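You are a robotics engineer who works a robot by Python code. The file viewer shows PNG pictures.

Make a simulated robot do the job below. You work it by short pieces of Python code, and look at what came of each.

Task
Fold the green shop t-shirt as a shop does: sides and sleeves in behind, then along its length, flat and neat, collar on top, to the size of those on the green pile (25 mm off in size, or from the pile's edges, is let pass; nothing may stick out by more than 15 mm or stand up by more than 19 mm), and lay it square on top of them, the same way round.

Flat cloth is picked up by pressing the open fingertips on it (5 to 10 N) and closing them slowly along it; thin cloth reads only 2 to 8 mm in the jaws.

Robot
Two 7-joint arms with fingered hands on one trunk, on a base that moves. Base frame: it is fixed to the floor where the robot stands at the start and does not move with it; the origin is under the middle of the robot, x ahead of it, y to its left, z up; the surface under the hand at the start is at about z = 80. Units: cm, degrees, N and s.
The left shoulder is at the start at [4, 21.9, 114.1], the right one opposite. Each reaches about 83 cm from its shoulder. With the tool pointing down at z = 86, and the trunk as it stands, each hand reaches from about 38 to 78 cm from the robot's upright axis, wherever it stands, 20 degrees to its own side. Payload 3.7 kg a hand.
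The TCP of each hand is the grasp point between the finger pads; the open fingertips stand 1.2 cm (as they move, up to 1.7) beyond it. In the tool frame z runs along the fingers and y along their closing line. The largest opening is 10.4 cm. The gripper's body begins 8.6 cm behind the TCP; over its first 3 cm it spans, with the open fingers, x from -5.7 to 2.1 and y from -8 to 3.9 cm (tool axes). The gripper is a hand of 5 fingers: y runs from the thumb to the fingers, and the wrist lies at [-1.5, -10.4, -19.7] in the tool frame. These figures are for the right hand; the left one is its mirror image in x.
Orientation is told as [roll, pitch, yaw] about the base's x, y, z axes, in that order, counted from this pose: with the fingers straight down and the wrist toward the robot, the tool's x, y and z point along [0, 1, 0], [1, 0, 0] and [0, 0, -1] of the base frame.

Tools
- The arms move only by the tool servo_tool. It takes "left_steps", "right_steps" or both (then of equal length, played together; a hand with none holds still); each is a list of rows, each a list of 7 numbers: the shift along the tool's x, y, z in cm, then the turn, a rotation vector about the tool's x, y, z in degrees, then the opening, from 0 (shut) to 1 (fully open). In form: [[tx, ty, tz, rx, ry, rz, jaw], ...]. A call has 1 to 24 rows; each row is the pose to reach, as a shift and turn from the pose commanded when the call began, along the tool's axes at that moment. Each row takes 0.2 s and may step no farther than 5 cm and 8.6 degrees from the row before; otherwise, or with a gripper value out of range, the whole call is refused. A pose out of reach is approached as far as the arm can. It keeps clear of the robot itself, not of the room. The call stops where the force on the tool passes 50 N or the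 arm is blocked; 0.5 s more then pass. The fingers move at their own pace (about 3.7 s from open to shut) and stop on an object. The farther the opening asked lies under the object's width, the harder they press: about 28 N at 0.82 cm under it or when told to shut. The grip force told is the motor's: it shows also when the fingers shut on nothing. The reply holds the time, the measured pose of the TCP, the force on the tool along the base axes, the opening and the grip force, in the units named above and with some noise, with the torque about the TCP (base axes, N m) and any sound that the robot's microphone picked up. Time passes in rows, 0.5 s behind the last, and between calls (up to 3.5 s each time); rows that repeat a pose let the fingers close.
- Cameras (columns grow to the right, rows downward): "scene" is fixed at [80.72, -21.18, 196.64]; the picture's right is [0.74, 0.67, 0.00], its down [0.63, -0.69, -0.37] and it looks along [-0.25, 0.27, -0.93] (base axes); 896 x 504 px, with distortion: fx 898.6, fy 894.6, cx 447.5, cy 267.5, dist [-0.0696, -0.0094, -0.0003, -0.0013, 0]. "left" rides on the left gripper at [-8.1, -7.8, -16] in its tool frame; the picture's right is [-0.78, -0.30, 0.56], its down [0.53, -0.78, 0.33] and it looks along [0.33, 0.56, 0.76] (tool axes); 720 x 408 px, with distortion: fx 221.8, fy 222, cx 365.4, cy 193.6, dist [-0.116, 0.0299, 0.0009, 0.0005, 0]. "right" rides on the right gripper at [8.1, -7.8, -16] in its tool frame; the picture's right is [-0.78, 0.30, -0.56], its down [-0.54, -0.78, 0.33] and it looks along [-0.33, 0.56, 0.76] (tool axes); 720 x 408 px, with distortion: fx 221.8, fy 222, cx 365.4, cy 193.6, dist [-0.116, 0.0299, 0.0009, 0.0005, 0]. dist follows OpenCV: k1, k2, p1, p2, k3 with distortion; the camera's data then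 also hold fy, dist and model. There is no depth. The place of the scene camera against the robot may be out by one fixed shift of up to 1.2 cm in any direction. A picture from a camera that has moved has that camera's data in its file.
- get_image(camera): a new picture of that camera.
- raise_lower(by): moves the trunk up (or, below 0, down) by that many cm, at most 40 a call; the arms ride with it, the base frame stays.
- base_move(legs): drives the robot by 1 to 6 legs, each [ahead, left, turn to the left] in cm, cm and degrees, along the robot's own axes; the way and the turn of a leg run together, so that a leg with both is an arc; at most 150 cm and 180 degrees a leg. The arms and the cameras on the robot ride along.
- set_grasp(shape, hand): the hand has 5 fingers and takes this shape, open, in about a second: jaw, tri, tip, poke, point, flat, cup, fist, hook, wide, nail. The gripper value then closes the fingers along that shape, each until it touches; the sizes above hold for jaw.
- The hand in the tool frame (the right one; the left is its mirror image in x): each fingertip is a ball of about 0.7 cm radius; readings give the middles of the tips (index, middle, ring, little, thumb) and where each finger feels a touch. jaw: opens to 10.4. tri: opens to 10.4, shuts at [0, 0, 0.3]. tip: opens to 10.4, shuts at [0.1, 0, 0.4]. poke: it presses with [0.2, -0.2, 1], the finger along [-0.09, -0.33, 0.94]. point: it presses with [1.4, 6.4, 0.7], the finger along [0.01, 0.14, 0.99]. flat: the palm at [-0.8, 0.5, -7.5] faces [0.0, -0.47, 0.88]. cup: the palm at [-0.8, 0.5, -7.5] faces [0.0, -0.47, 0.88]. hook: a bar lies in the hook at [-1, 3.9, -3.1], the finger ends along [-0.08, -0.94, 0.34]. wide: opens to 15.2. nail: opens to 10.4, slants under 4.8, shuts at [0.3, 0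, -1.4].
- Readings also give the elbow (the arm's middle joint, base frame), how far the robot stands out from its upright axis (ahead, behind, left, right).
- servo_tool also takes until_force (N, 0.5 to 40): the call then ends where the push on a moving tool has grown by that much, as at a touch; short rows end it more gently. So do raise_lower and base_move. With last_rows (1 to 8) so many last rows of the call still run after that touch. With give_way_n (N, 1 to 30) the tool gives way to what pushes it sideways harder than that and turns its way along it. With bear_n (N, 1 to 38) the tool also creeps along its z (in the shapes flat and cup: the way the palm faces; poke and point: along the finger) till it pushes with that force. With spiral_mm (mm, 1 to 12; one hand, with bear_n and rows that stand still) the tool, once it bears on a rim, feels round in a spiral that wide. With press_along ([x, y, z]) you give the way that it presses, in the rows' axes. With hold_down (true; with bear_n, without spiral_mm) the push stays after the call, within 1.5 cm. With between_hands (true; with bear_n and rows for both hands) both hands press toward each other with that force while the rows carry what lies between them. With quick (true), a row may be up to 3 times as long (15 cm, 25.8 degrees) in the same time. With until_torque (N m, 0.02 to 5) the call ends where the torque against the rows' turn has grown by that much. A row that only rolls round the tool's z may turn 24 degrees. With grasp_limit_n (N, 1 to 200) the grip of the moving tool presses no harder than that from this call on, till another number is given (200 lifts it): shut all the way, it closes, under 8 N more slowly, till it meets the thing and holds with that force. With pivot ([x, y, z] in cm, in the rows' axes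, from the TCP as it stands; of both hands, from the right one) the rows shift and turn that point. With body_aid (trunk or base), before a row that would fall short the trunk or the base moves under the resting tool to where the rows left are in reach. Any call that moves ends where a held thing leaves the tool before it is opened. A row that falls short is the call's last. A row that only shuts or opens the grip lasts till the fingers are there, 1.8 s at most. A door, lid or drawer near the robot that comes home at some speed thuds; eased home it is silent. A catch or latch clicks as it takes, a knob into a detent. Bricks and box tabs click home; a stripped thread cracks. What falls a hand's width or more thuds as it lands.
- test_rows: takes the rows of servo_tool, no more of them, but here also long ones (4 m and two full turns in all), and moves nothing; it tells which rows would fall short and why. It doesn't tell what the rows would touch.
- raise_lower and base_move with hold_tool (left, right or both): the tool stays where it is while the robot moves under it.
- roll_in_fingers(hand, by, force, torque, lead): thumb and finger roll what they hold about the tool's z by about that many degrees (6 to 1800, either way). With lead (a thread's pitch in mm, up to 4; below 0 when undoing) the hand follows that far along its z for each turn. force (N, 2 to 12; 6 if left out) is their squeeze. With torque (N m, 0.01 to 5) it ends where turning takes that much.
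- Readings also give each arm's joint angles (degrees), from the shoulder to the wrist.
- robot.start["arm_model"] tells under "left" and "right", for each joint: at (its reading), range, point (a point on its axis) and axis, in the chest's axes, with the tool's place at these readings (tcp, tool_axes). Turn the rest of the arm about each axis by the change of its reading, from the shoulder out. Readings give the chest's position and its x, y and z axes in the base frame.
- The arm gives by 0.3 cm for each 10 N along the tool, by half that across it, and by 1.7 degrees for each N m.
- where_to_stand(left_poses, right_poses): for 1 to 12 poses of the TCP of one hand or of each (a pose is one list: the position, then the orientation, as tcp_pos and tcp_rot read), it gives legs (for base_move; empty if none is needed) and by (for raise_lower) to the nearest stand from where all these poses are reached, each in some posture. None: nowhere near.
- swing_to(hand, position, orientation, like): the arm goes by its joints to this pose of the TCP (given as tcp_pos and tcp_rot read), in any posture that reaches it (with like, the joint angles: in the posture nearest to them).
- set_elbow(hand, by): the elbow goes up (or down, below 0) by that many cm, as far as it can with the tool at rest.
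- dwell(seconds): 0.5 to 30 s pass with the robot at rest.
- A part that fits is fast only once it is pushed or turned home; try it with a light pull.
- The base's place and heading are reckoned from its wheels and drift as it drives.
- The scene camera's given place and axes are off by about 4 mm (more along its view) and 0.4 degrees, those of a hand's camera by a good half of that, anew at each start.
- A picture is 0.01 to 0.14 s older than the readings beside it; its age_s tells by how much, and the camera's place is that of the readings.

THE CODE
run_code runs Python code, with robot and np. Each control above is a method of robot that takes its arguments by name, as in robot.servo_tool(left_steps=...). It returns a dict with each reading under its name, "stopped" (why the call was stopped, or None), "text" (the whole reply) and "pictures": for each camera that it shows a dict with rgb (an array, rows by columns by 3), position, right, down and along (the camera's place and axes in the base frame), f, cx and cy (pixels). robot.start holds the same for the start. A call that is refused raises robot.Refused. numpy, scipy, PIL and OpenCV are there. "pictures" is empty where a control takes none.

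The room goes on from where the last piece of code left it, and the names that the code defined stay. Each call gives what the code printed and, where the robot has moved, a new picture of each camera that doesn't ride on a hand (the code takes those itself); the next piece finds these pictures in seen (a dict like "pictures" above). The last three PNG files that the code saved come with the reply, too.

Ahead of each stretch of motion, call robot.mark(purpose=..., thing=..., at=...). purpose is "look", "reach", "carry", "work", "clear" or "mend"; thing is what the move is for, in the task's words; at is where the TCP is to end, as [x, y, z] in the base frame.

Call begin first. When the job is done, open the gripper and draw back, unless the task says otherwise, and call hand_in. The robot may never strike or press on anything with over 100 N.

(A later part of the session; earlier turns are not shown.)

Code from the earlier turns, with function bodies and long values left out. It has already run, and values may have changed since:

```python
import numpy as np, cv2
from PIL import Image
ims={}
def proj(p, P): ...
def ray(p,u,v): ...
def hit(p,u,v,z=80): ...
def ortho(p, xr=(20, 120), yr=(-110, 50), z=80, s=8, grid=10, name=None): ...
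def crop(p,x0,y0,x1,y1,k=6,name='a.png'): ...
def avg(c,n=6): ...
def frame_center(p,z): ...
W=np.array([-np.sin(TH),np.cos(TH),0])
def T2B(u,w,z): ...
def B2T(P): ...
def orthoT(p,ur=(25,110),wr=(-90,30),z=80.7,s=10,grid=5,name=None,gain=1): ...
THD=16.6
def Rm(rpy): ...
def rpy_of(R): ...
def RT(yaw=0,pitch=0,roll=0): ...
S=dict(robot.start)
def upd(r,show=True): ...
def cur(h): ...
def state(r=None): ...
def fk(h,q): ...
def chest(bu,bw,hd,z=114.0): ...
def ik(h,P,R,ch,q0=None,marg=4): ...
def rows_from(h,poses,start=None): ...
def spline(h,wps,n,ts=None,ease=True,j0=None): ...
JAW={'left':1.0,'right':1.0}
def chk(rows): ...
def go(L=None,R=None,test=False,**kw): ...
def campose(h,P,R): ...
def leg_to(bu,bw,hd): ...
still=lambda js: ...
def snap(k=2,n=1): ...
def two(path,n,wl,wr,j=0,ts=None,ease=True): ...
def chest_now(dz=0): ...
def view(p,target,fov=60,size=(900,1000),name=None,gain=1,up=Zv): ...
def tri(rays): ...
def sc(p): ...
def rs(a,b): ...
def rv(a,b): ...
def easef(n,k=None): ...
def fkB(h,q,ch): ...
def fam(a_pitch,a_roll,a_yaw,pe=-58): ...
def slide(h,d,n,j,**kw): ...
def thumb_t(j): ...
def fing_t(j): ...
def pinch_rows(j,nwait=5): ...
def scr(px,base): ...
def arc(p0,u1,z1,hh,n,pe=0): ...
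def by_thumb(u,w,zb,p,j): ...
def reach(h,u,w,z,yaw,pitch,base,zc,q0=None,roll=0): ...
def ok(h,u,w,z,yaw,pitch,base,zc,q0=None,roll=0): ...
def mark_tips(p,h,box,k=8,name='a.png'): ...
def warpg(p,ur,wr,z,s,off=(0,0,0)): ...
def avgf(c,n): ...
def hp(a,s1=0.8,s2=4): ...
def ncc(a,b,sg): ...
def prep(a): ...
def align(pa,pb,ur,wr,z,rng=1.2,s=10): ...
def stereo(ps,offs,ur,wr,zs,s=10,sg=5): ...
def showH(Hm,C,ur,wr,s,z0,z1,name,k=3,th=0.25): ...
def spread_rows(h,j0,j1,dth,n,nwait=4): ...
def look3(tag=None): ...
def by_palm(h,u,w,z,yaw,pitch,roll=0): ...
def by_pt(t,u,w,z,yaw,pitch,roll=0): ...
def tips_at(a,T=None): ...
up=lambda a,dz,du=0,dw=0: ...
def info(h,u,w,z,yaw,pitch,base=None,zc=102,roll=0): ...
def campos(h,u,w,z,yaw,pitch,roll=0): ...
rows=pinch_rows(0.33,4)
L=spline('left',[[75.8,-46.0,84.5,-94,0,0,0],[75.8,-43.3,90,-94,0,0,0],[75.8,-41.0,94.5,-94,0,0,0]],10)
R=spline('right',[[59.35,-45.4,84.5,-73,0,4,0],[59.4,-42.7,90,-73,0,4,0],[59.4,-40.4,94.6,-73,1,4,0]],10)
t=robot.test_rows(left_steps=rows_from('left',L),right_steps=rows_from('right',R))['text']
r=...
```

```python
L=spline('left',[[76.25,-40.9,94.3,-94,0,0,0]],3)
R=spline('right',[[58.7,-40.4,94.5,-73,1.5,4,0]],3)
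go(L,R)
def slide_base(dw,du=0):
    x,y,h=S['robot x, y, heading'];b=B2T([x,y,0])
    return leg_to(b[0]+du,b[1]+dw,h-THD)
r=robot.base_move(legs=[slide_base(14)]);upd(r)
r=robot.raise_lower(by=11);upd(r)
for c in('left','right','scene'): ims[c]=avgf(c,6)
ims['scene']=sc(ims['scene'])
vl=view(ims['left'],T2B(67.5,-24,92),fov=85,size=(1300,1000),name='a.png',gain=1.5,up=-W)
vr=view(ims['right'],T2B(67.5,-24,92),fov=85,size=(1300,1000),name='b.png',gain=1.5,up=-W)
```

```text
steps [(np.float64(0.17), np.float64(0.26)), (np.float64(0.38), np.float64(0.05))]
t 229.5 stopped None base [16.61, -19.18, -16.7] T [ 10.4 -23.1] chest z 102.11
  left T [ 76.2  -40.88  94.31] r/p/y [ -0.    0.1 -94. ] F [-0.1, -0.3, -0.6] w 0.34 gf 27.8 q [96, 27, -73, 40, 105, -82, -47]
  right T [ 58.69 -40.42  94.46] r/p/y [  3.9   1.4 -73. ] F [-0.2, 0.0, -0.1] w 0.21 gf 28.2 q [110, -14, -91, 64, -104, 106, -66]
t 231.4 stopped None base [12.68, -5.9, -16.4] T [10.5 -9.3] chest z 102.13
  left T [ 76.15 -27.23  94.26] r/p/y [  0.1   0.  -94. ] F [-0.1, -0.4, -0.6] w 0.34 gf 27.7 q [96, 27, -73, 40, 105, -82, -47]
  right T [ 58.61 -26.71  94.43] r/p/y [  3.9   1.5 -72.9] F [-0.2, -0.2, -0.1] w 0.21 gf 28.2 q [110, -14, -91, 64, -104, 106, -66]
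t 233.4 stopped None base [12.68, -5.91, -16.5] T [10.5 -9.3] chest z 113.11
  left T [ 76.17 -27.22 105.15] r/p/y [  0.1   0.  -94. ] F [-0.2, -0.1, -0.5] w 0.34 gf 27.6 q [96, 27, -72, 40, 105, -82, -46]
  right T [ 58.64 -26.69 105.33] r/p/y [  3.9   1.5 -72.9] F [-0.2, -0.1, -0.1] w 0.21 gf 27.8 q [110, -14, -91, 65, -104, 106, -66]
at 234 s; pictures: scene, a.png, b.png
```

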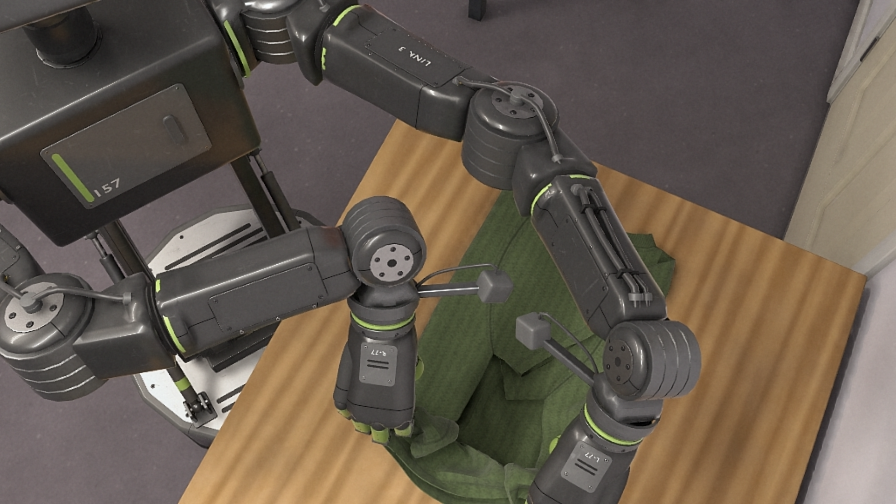

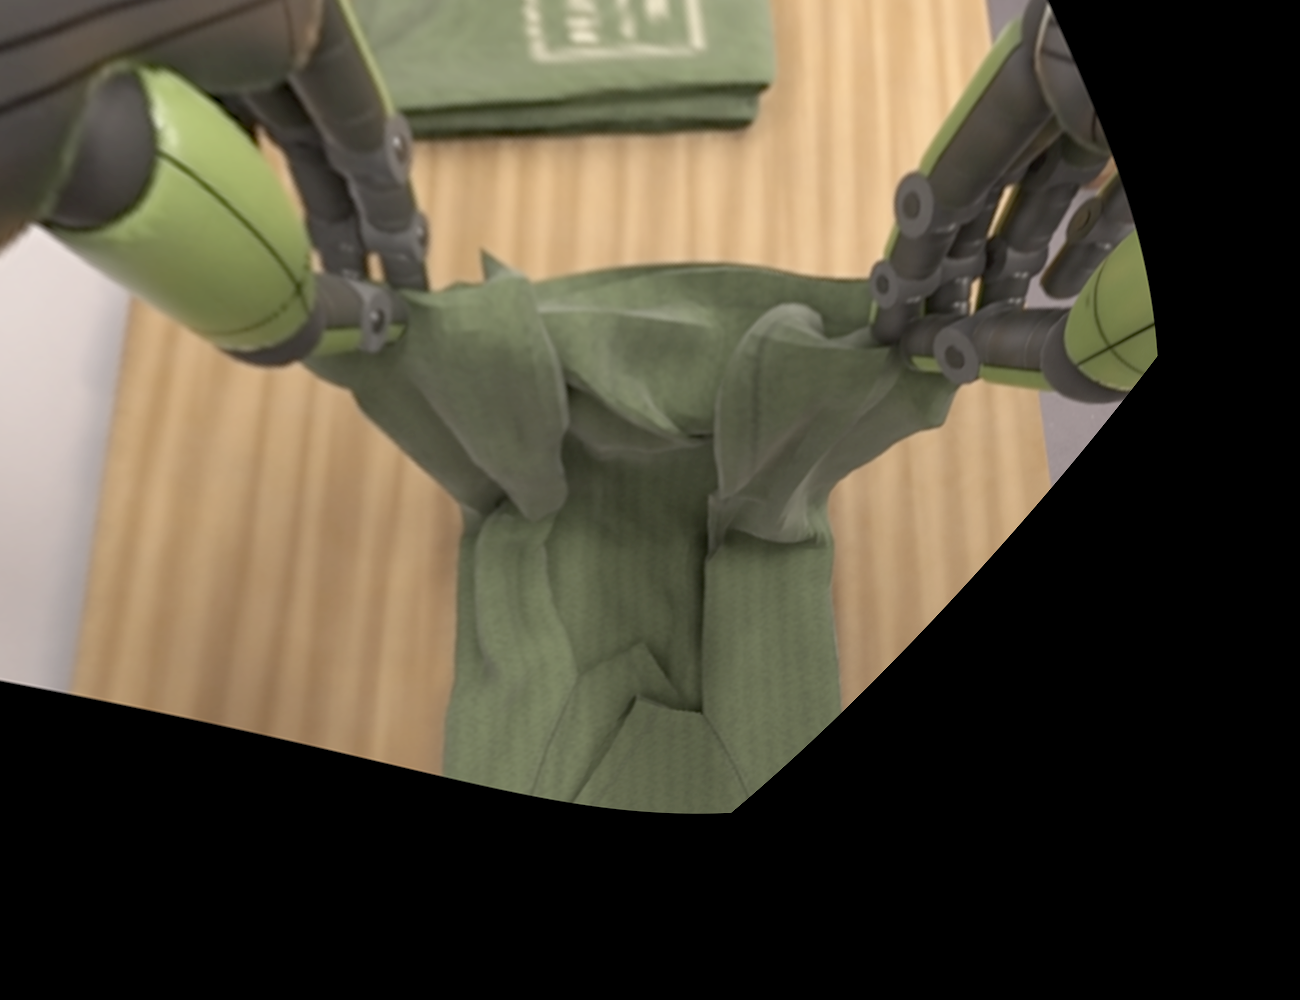

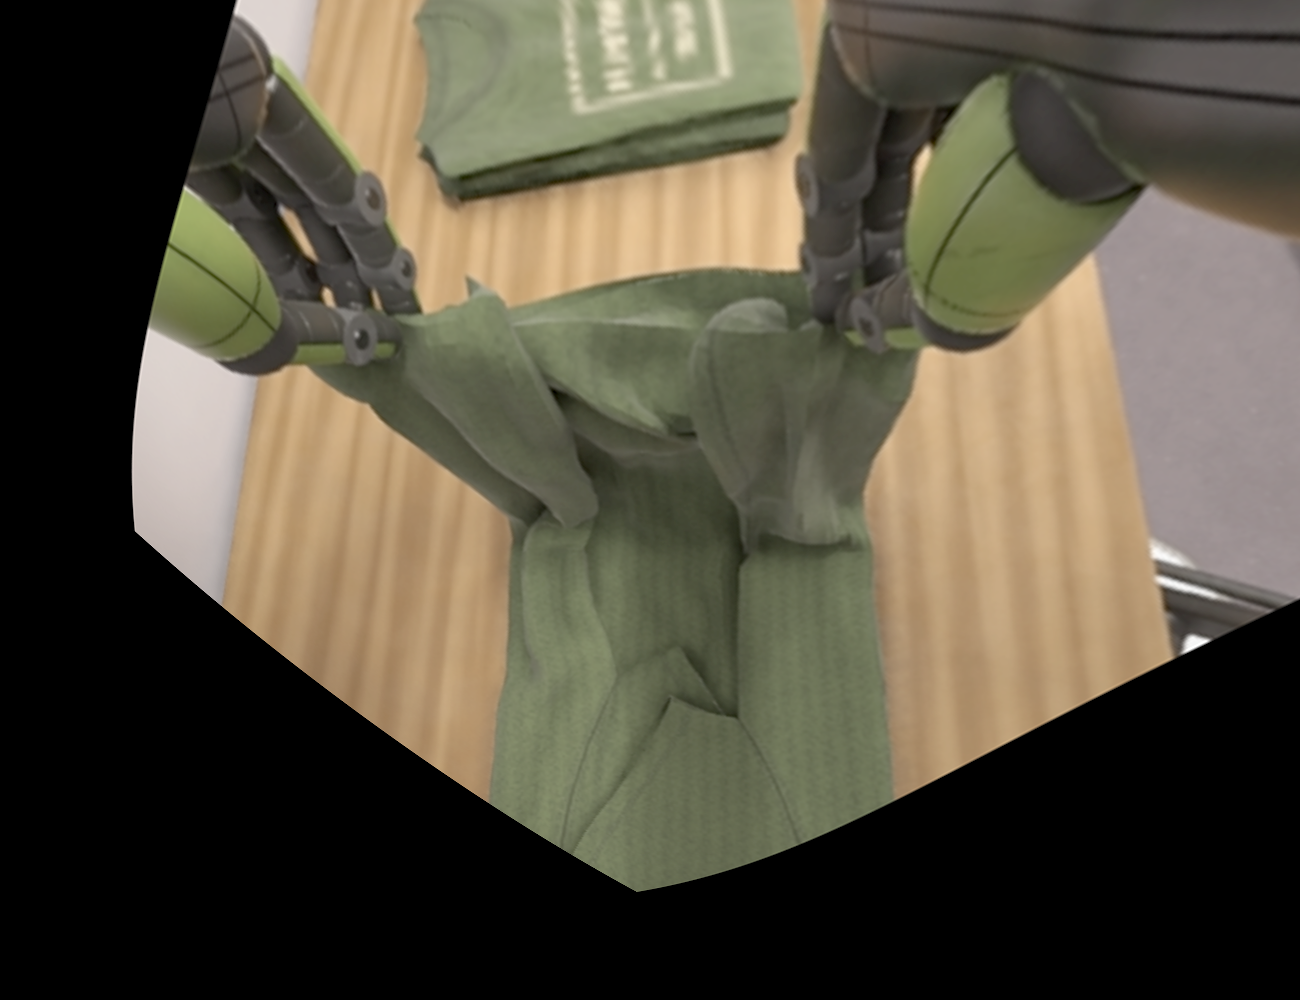

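```python
for c in('left','right','scene'): ims[c]=avgf(c,16)
ims['scene']=sc(ims['scene'])
print([B2T(ims[c]['position']).round(1) for c in('left','right','scene')])
a=orthoT(ims['left'],ur=(50,86),wr=(-38,-4),z=80.8,s=22,gain=1.6)
b=orthoT(ims['right'],ur=(50,86),wr=(-38,-4),z=80.8,s=22,gain=1.6)
Image.fromarray(np.hstack([a,b])).save('a.png')
orthoT(ims['scene'],ur=(48,86),wr=(-32,20),z=80.8,s=24,name='b.png',gain=1.7)
vr=view(ims['right'],T2B(76,-24,86),fov=36,size=(1100,1000),name='c.png',gain=1.6,up=-W)
```

```text
[array([ 68.7, -18.8, 121.2]), array([ 63.1, -17.7, 122.1]), array([ 72.1, -42.8, 196.6])]
at 234 s; pictures: a.png, b.png, c.png
```

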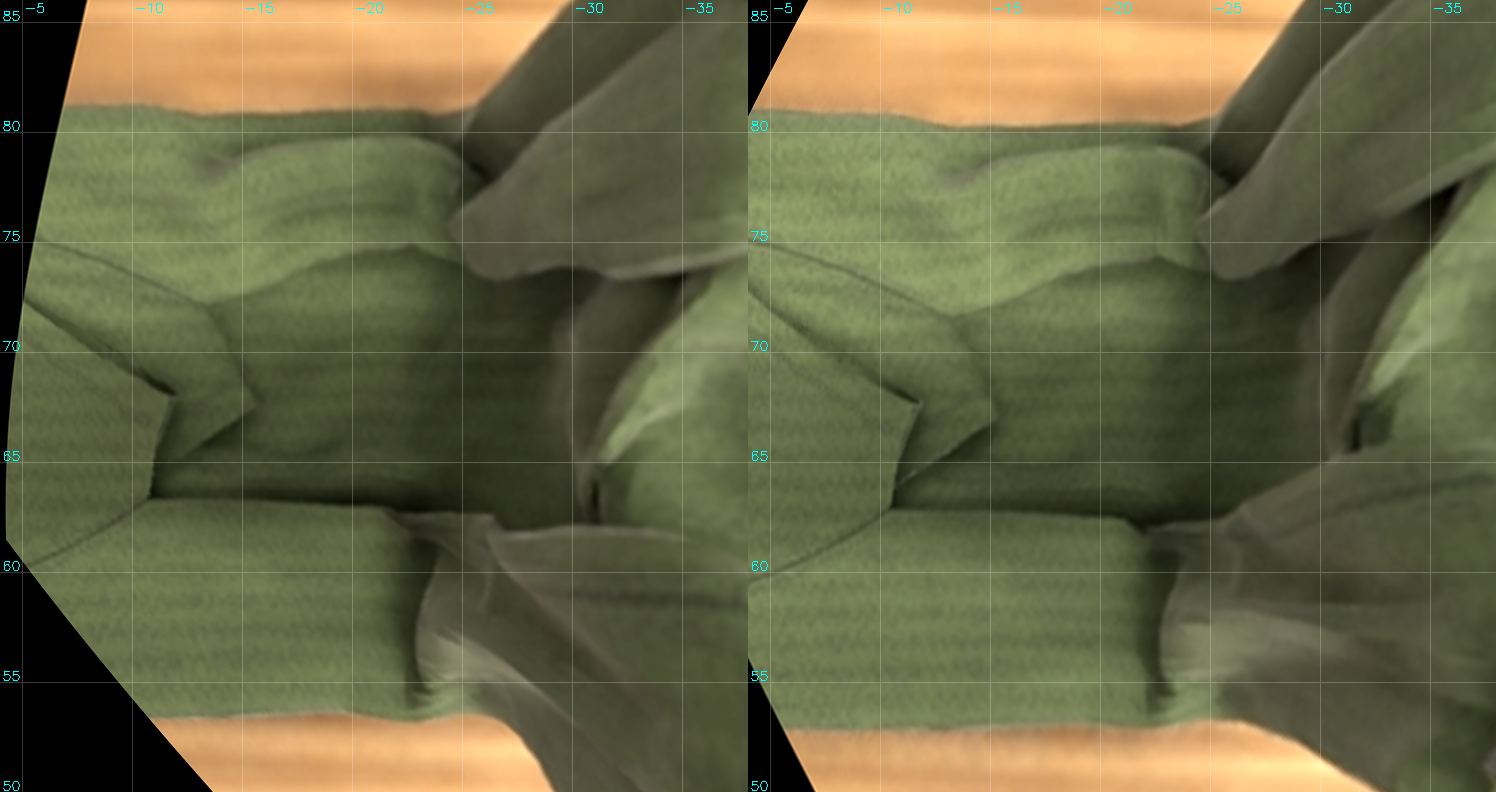

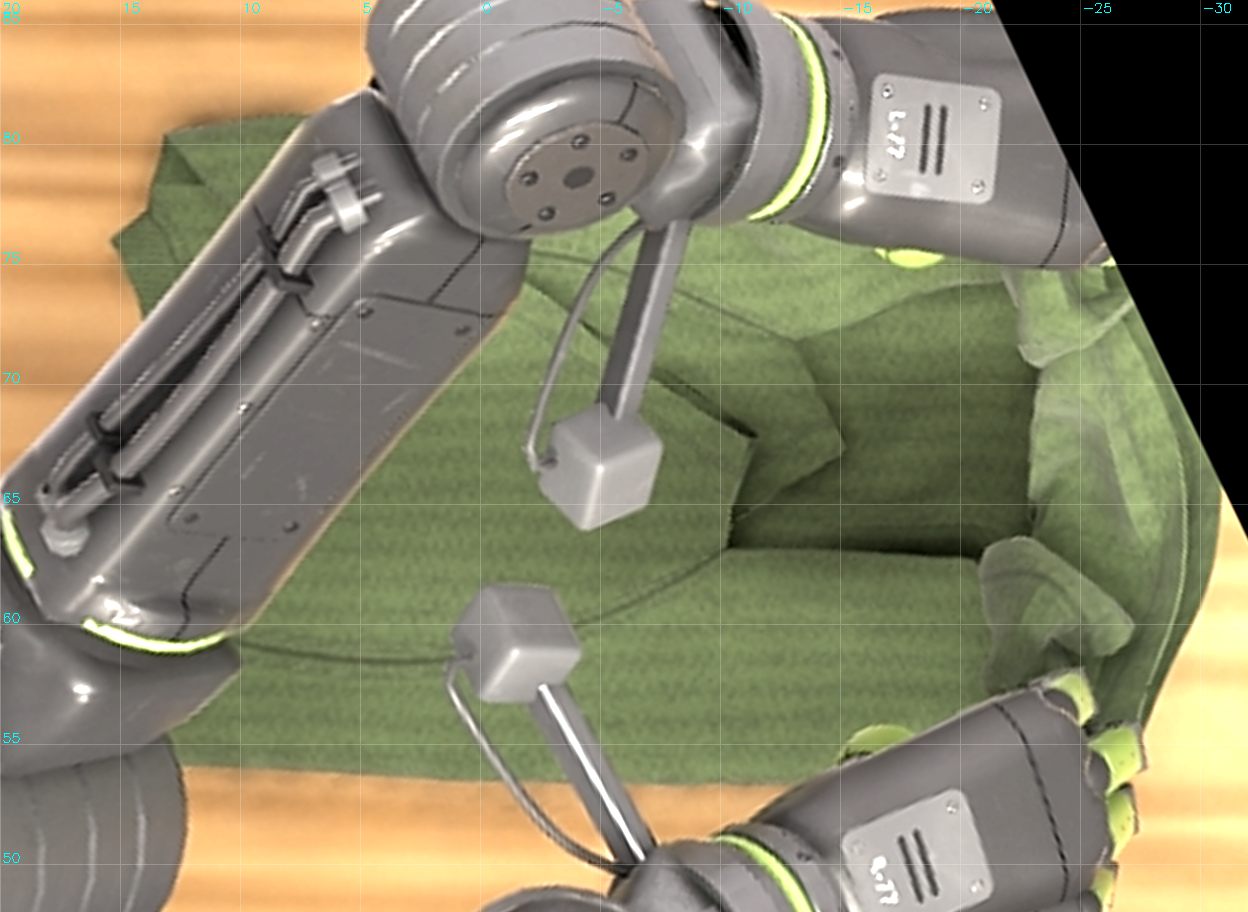

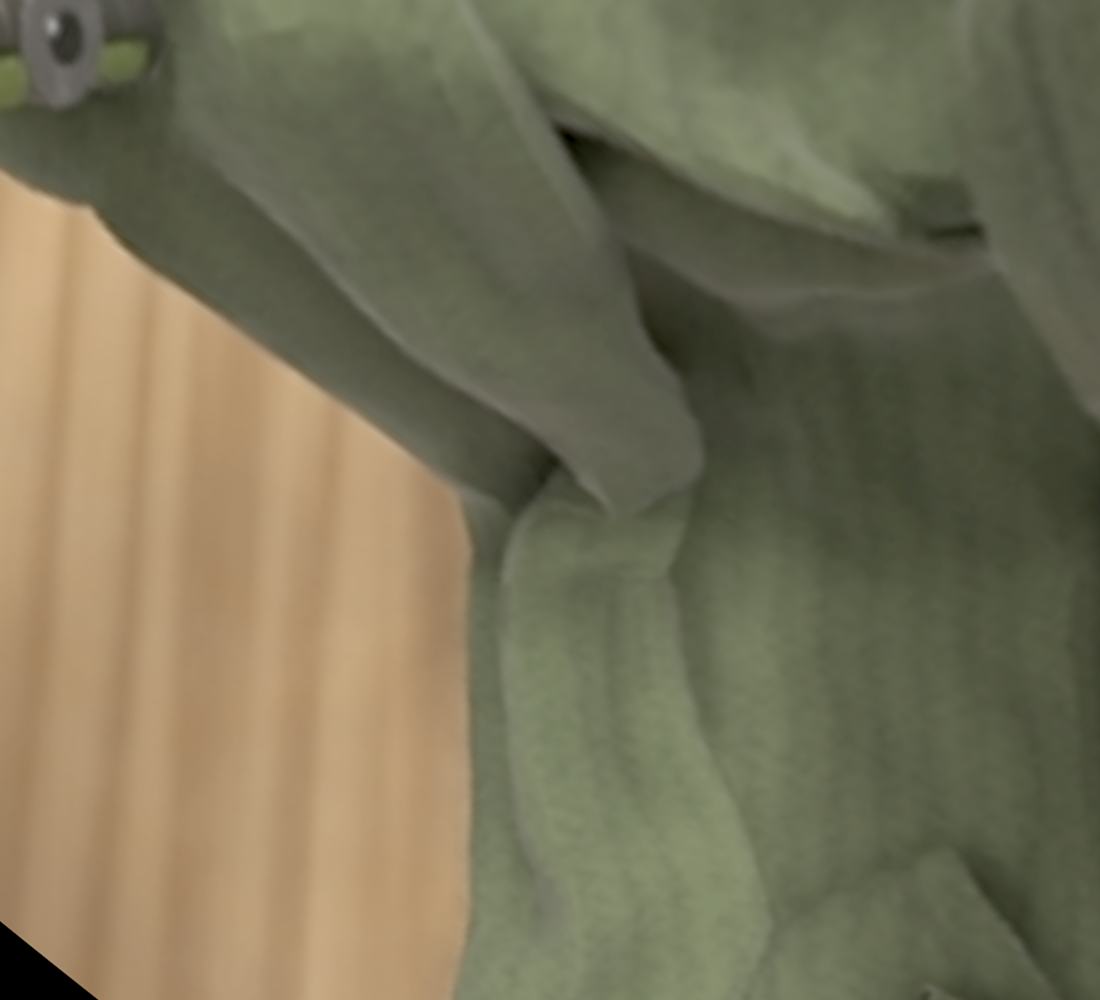

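```python
r=robot.base_move(legs=[slide_base(7)]);upd(r,False)
r=robot.raise_lower(by=9);upd(r)
for c in('left','right','scene'): ims[c]=avgf(c,12)
ims['scene']=sc(ims['scene'])
vl=view(ims['left'],T2B(67.5,-16,95),fov=80,size=(1300,1000),name='a.png',gain=1.6,up=-W)
vr=view(ims['right'],T2B(74,-16,88),fov=40,size=(1200,1000),name='b.png',gain=1.6,up=-W)
orthoT(ims['scene'],ur=(48,86),wr=(-32,20),z=80.8,s=24,name='c.png',gain=1.7);
```

```text
t 237.3 stopped None base [10.68, 0.46, -16.9] T [10.4 -2.6] chest z 122.21
  left T [ 76.36 -20.49 114.09] r/p/y [  0.1  -0.  -94.1] F [-0.1, -0.3, -0.4] w 0.34 gf 28.1 q [96, 27, -72, 41, 104, -82, -46]
  right T [ 58.78 -19.84 114.3 ] r/p/y [  3.9   1.5 -73. ] F [-0.2, -0.3, -0.1] w 0.21 gf 28.1 q [109, -14, -91, 65, -105, 106, -66]
at 238 s; pictures: scene, a.png, b.png, c.png
```

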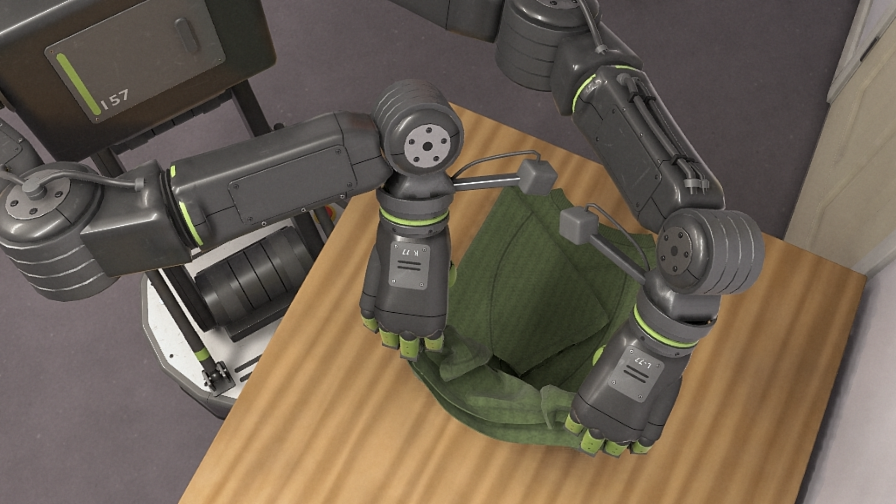

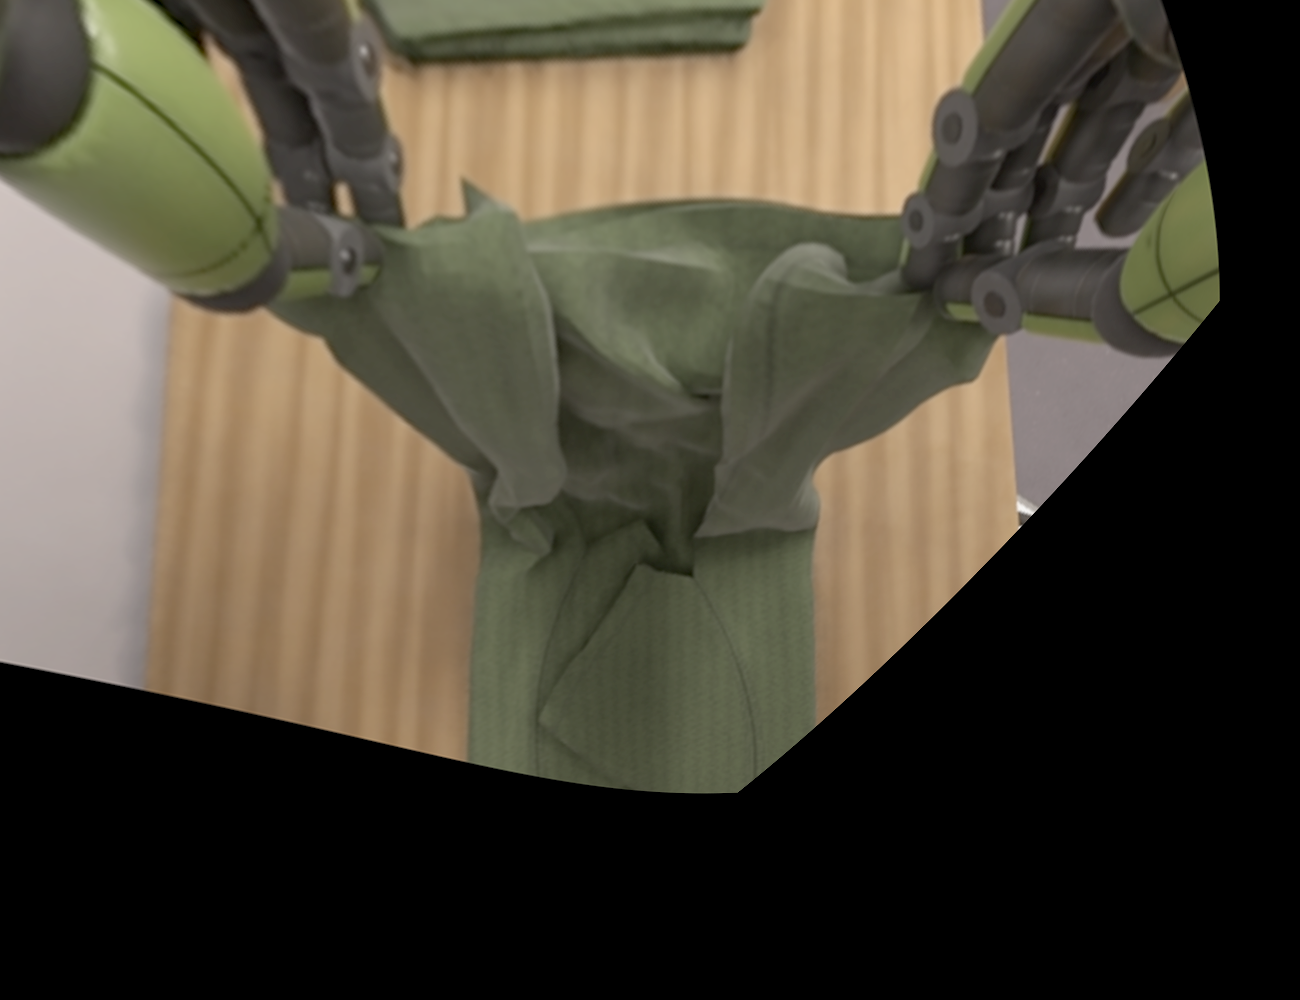

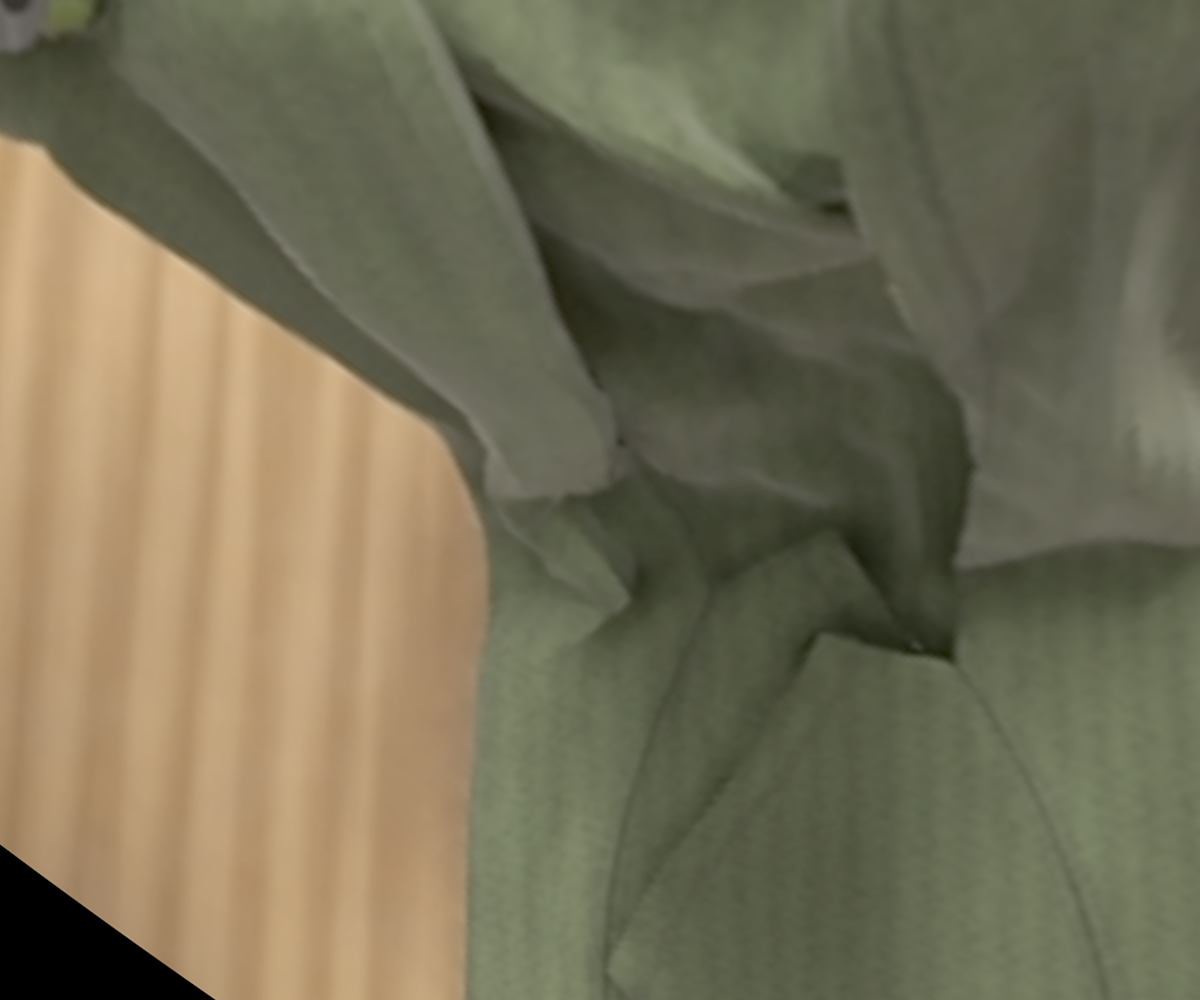

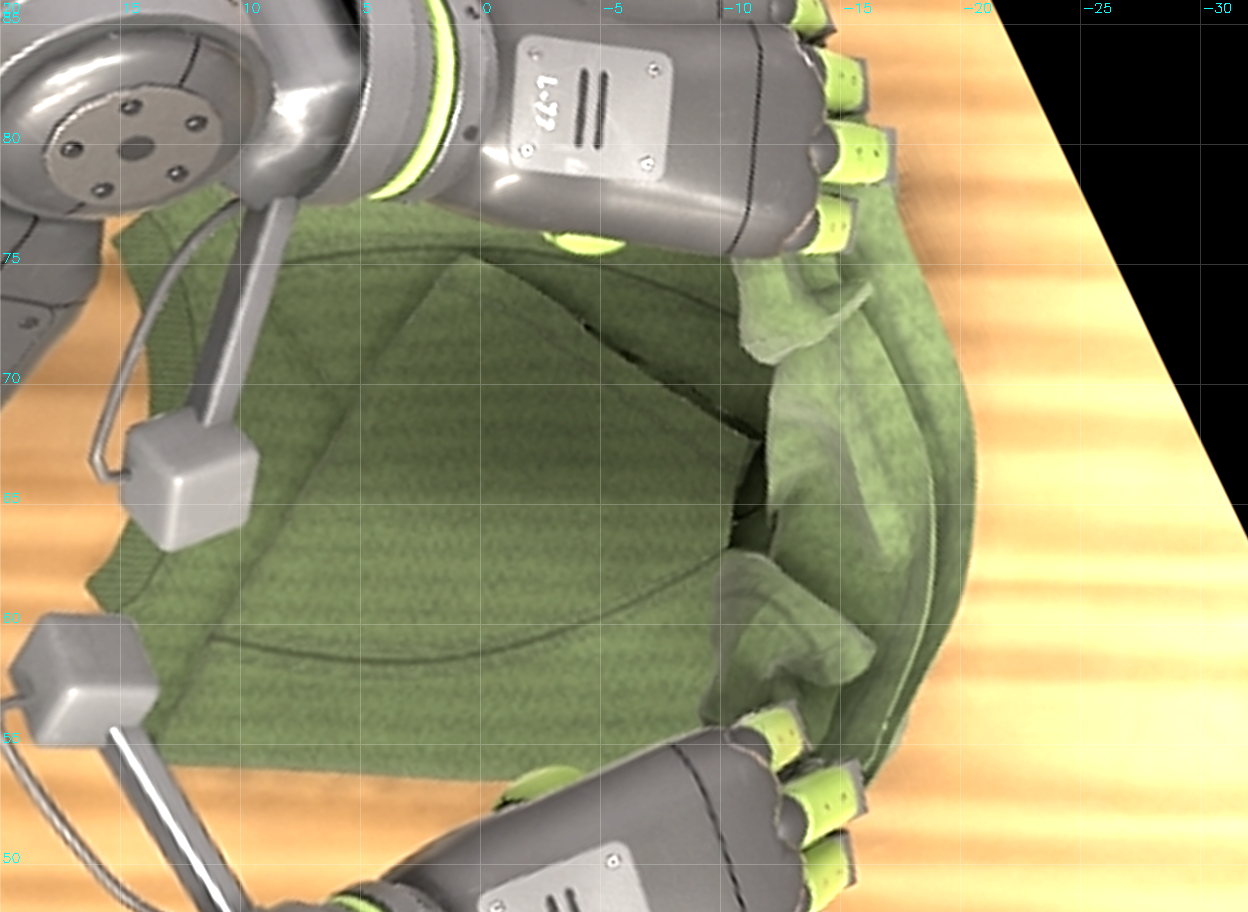

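```python
r=robot.raise_lower(by=-8);upd(r,False)
r=robot.base_move(legs=[slide_base(14,10.3-B2T([*S['robot x, y, heading'][:2],0])[0])]);upd(r,False);print(r['stopped'])
r=robot.raise_lower(by=-11.5);upd(r)
for c in('left','right','scene'): ims[c]=avgf(c,8)
ims['scene']=sc(ims['scene'])
orthoT(ims['scene'],ur=(48,86),wr=(-32,20),z=81.5,s=24,name='c.png',gain=1.5);
vl=view(ims['left'],T2B(67.5,-8,88),fov=85,size=(1300,1000),name='a.png',gain=1.6,up=-W)
```

```text
None
t 243.9 stopped None base [6.62, 13.88, -16.6] T [10.3 11.4] chest z 102.67
  left T [76.06 -6.47 94.85] r/p/y [  0.2  -0.1 -93.9] F [-0.2, -0.3, -0.5] w 0.31 gf 27.7 q [96, 27, -72, 40, 104, -82, -47]
  right T [58.57 -5.91 94.98] r/p/y [  4.    1.4 -72.8] F [-0.5, -0.2, -0.1] w 0.13 gf 28.1 q [110, -14, -91, 65, -104, 106, -66]
at 244 s; pictures: scene, c.png, a.png
```

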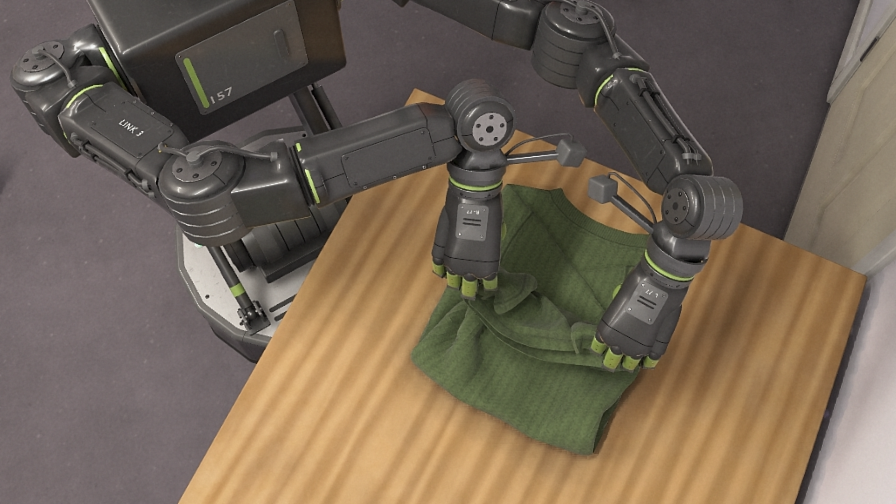

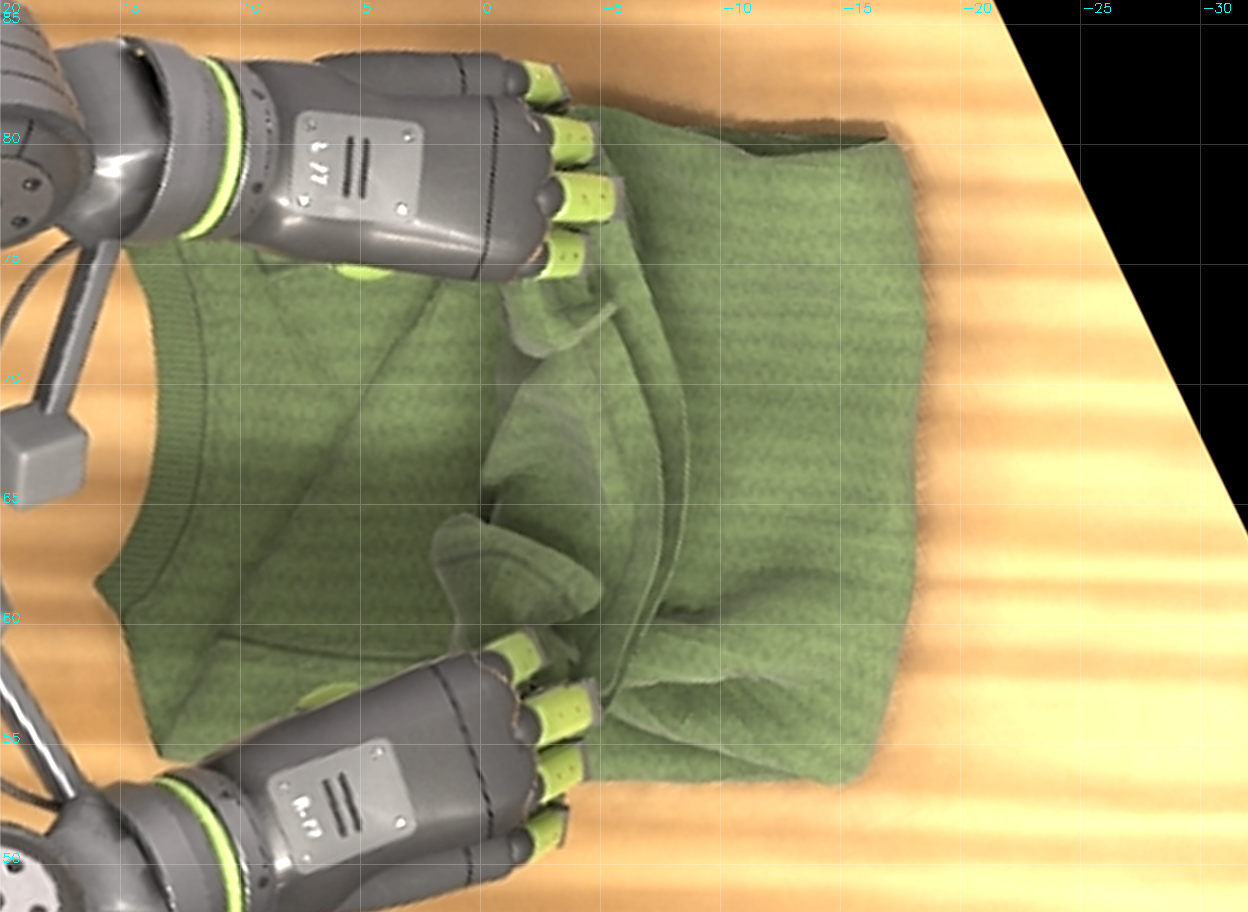

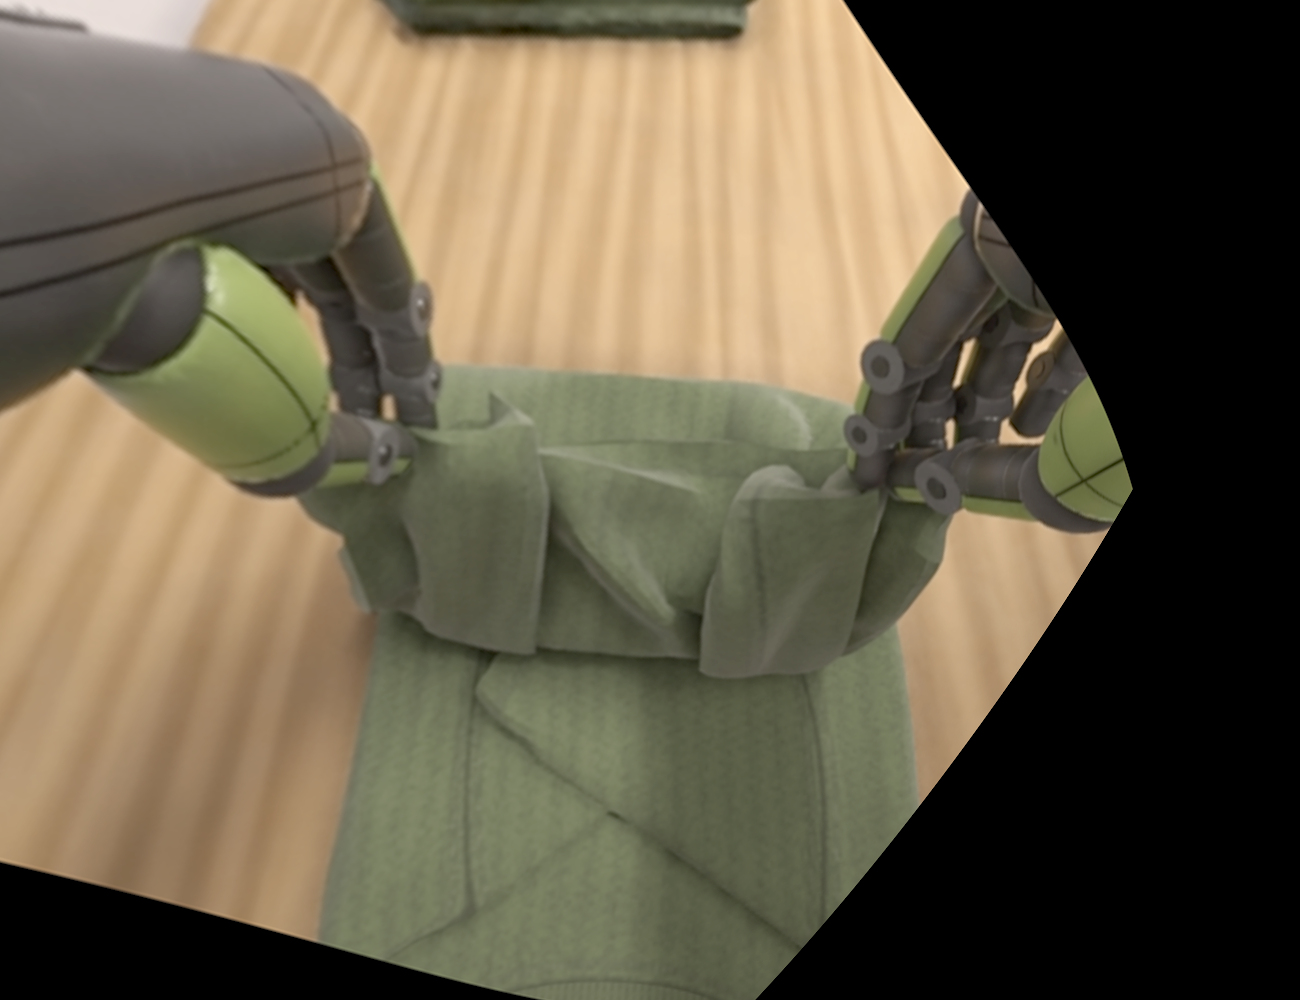

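```python
r=robot.base_move(legs=[slide_base(10.2,10.3-B2T([*S['robot x, y, heading'][:2],0])[0])]);upd(r)
for c in('left','right','scene'): ims[c]=avgf(c,8)
ims['scene']=sc(ims['scene'])
orthoT(ims['scene'],ur=(48,86),wr=(-25,25),z=81.5,s=24,name='c.png',gain=1.5);
a=orthoT(ims['left'],ur=(50,86),wr=(-10,22),z=80.6,s=22,gain=1.5)
b=orthoT(ims['right'],ur=(50,86),wr=(-10,22),z=80.9,s=22,gain=1.5)
Image.fromarray(np.hstack([a,b])).save('a.png')
```

```text
t 246.2 stopped None base [4.18, 23.65, -16.4] T [10.8 21.5] chest z 102.67
  left T [76.18  3.39 94.71] r/p/y [  0.1   0.  -94. ] F [-0.2, -0.3, -0.8] w 0.31 gf 27.9 q [96, 27, -72, 40, 104, -82, -47]
  right T [58.7   3.99 94.91] r/p/y [  3.9   1.5 -72.8] F [-0.3, -0.6, 0.4] w 0.13 gf 28.1 q [110, -14, -91, 65, -104, 106, -66]
at 247 s; pictures: scene, c.png, a.png
```

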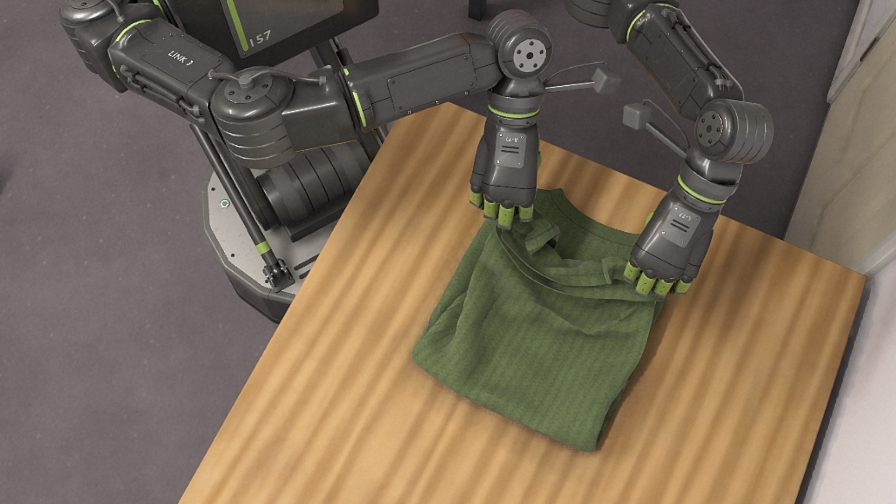

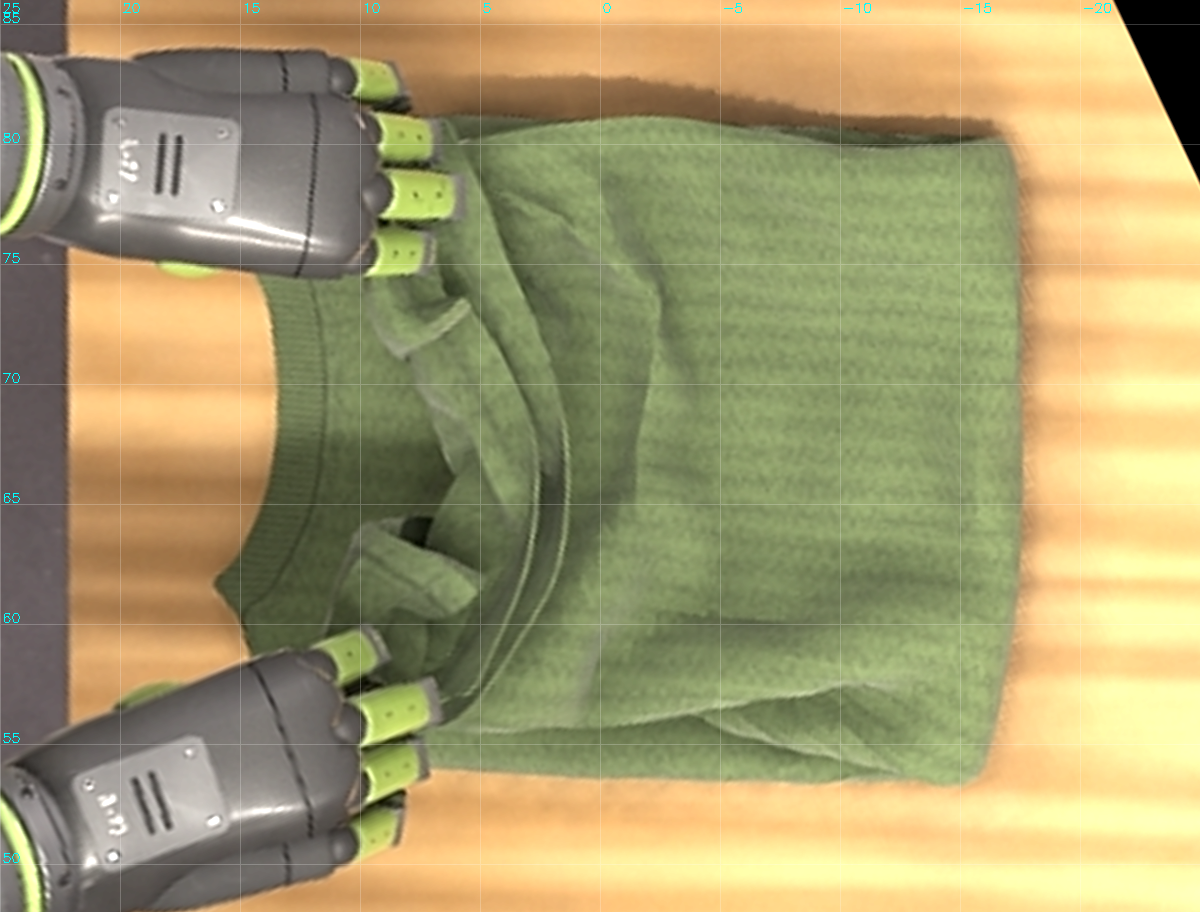

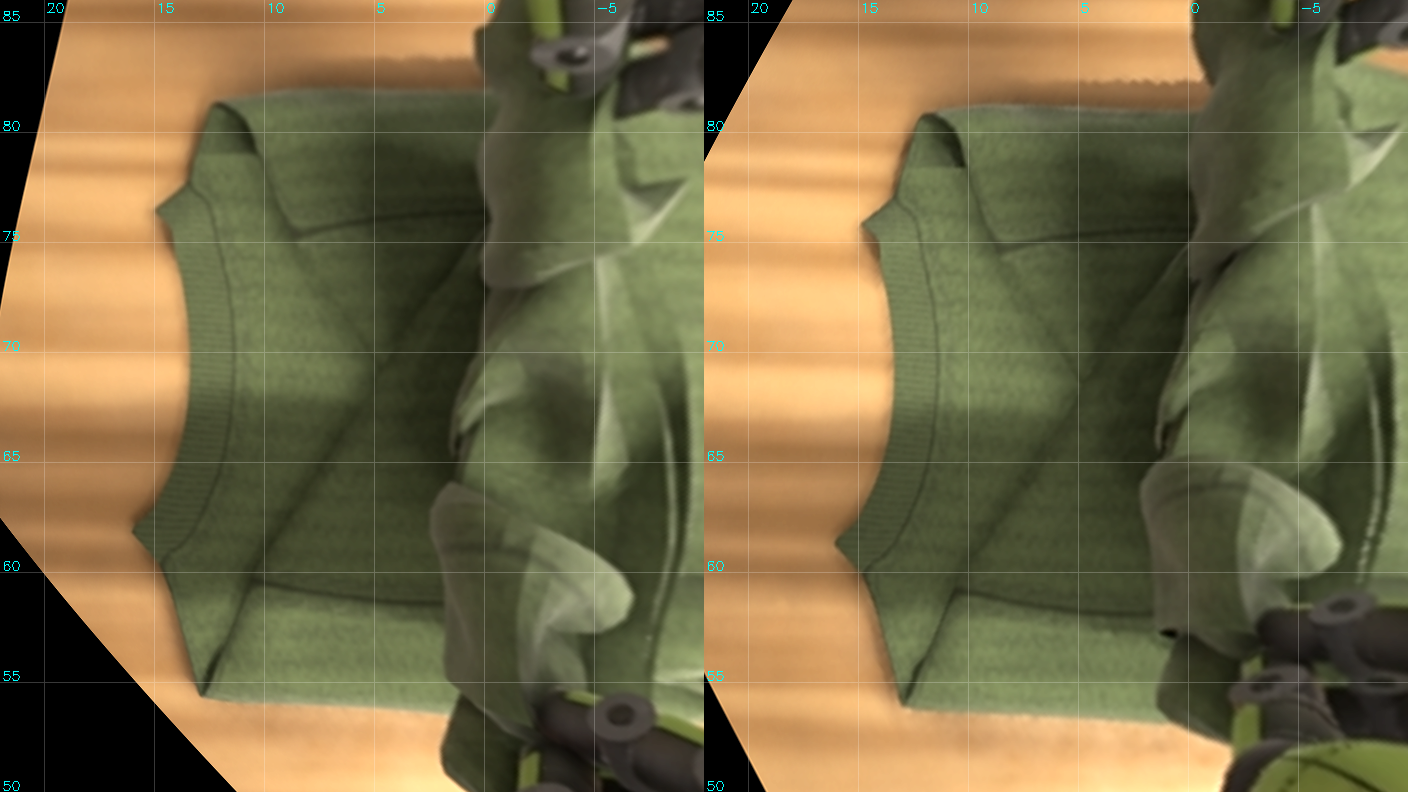

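```python
L=spline('left',[[76.3,5.2,90,-94,1,0,0],[76.4,7.7,83.9,-94,3,0,0]],12)
R=spline('right',[[57.3,5.8,90.2,-73,5,4,0],[56.9,8.2,84.1,-72,10,4,0]],12)
t=robot.test_rows(left_steps=rows_from('left',L),right_steps=rows_from('right',R))['text'];print(t[:300])
b=(10.8,21.5,-33)
print(info('right',56.9,8.2,84.1,-72,10,b,102.7,4),info('left',76.4,7.7,83.9,-94,3,b,102.7))
if t.startswith('every row'):
    r=go(L,R);print([l for l in r['text'].split('\n') if 'leant' in l or 'stop' in l or 'touch' in l])
    for c in('left','right','scene'): ims[c]=avgf(c,8)
    ims['scene']=sc(ims['scene'])
    orthoT(ims['scene'],ur=(48,86),wr=(-25,25),z=81.5,s=24,name='c.png',gain=1.5);
    vl=view(ims['left'],T2B(67.5,7,82),fov=80,size=(1400,900),name='a.png',gain=1.5,up=-W)
    vr=view(ims['right'],T2B(65.5,7,82),fov=80,size=(1400,900),name='b.png',gain=1.5,up=-W)
```

```text
every row is in reach
left fingertips at the last pose, as now bent (base frame): [[70.7, 28.0, 83.4], [72.3, 28.8, 83.6], [73.8, 29.4, 83.9], [75.3, 29.5, 85.1], [70.8, 29.3, 83.9]]
right fingertips at the last pose, as now bent (base frame): [[53.4, 24.0, 83.6], [51.6, 22.9, 83.6], [50.1, 22.4, 83
[98, -13, -94, 74, -105, 99, -55] e0.00 el[33, -8, 107] d51.3 [84, 37, -74, 54, 103, -74, -47] e0.00 el[58, 38, 101] d56.1
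steps [(np.float64(1.29), np.float64(0.41)), (np.float64(1.32), np.float64(1.04))]
t 249.5 stopped None base [4.18, 23.65, -16.4] T [10.8 21.5] chest z 102.69
  left T [76.35  7.71 83.93] r/p/y [ -0.1   2.7 -93.9] F [0.2, -0.4, 0.5] w 0.34 gf 27.8 q [84, 36, -73, 53, 103, -74, -48]
  right T [56.85  8.21 84.11] r/p/y [  4.    9.7 -71.9] F [0.0, -0.6, 0.9] w 0.13 gf 27.6 q [98, -14, -95, 72, -105, 98, -56]
['stops so far: 1']
at 250 s; pictures: scene, c.png, a.png, b.png
```

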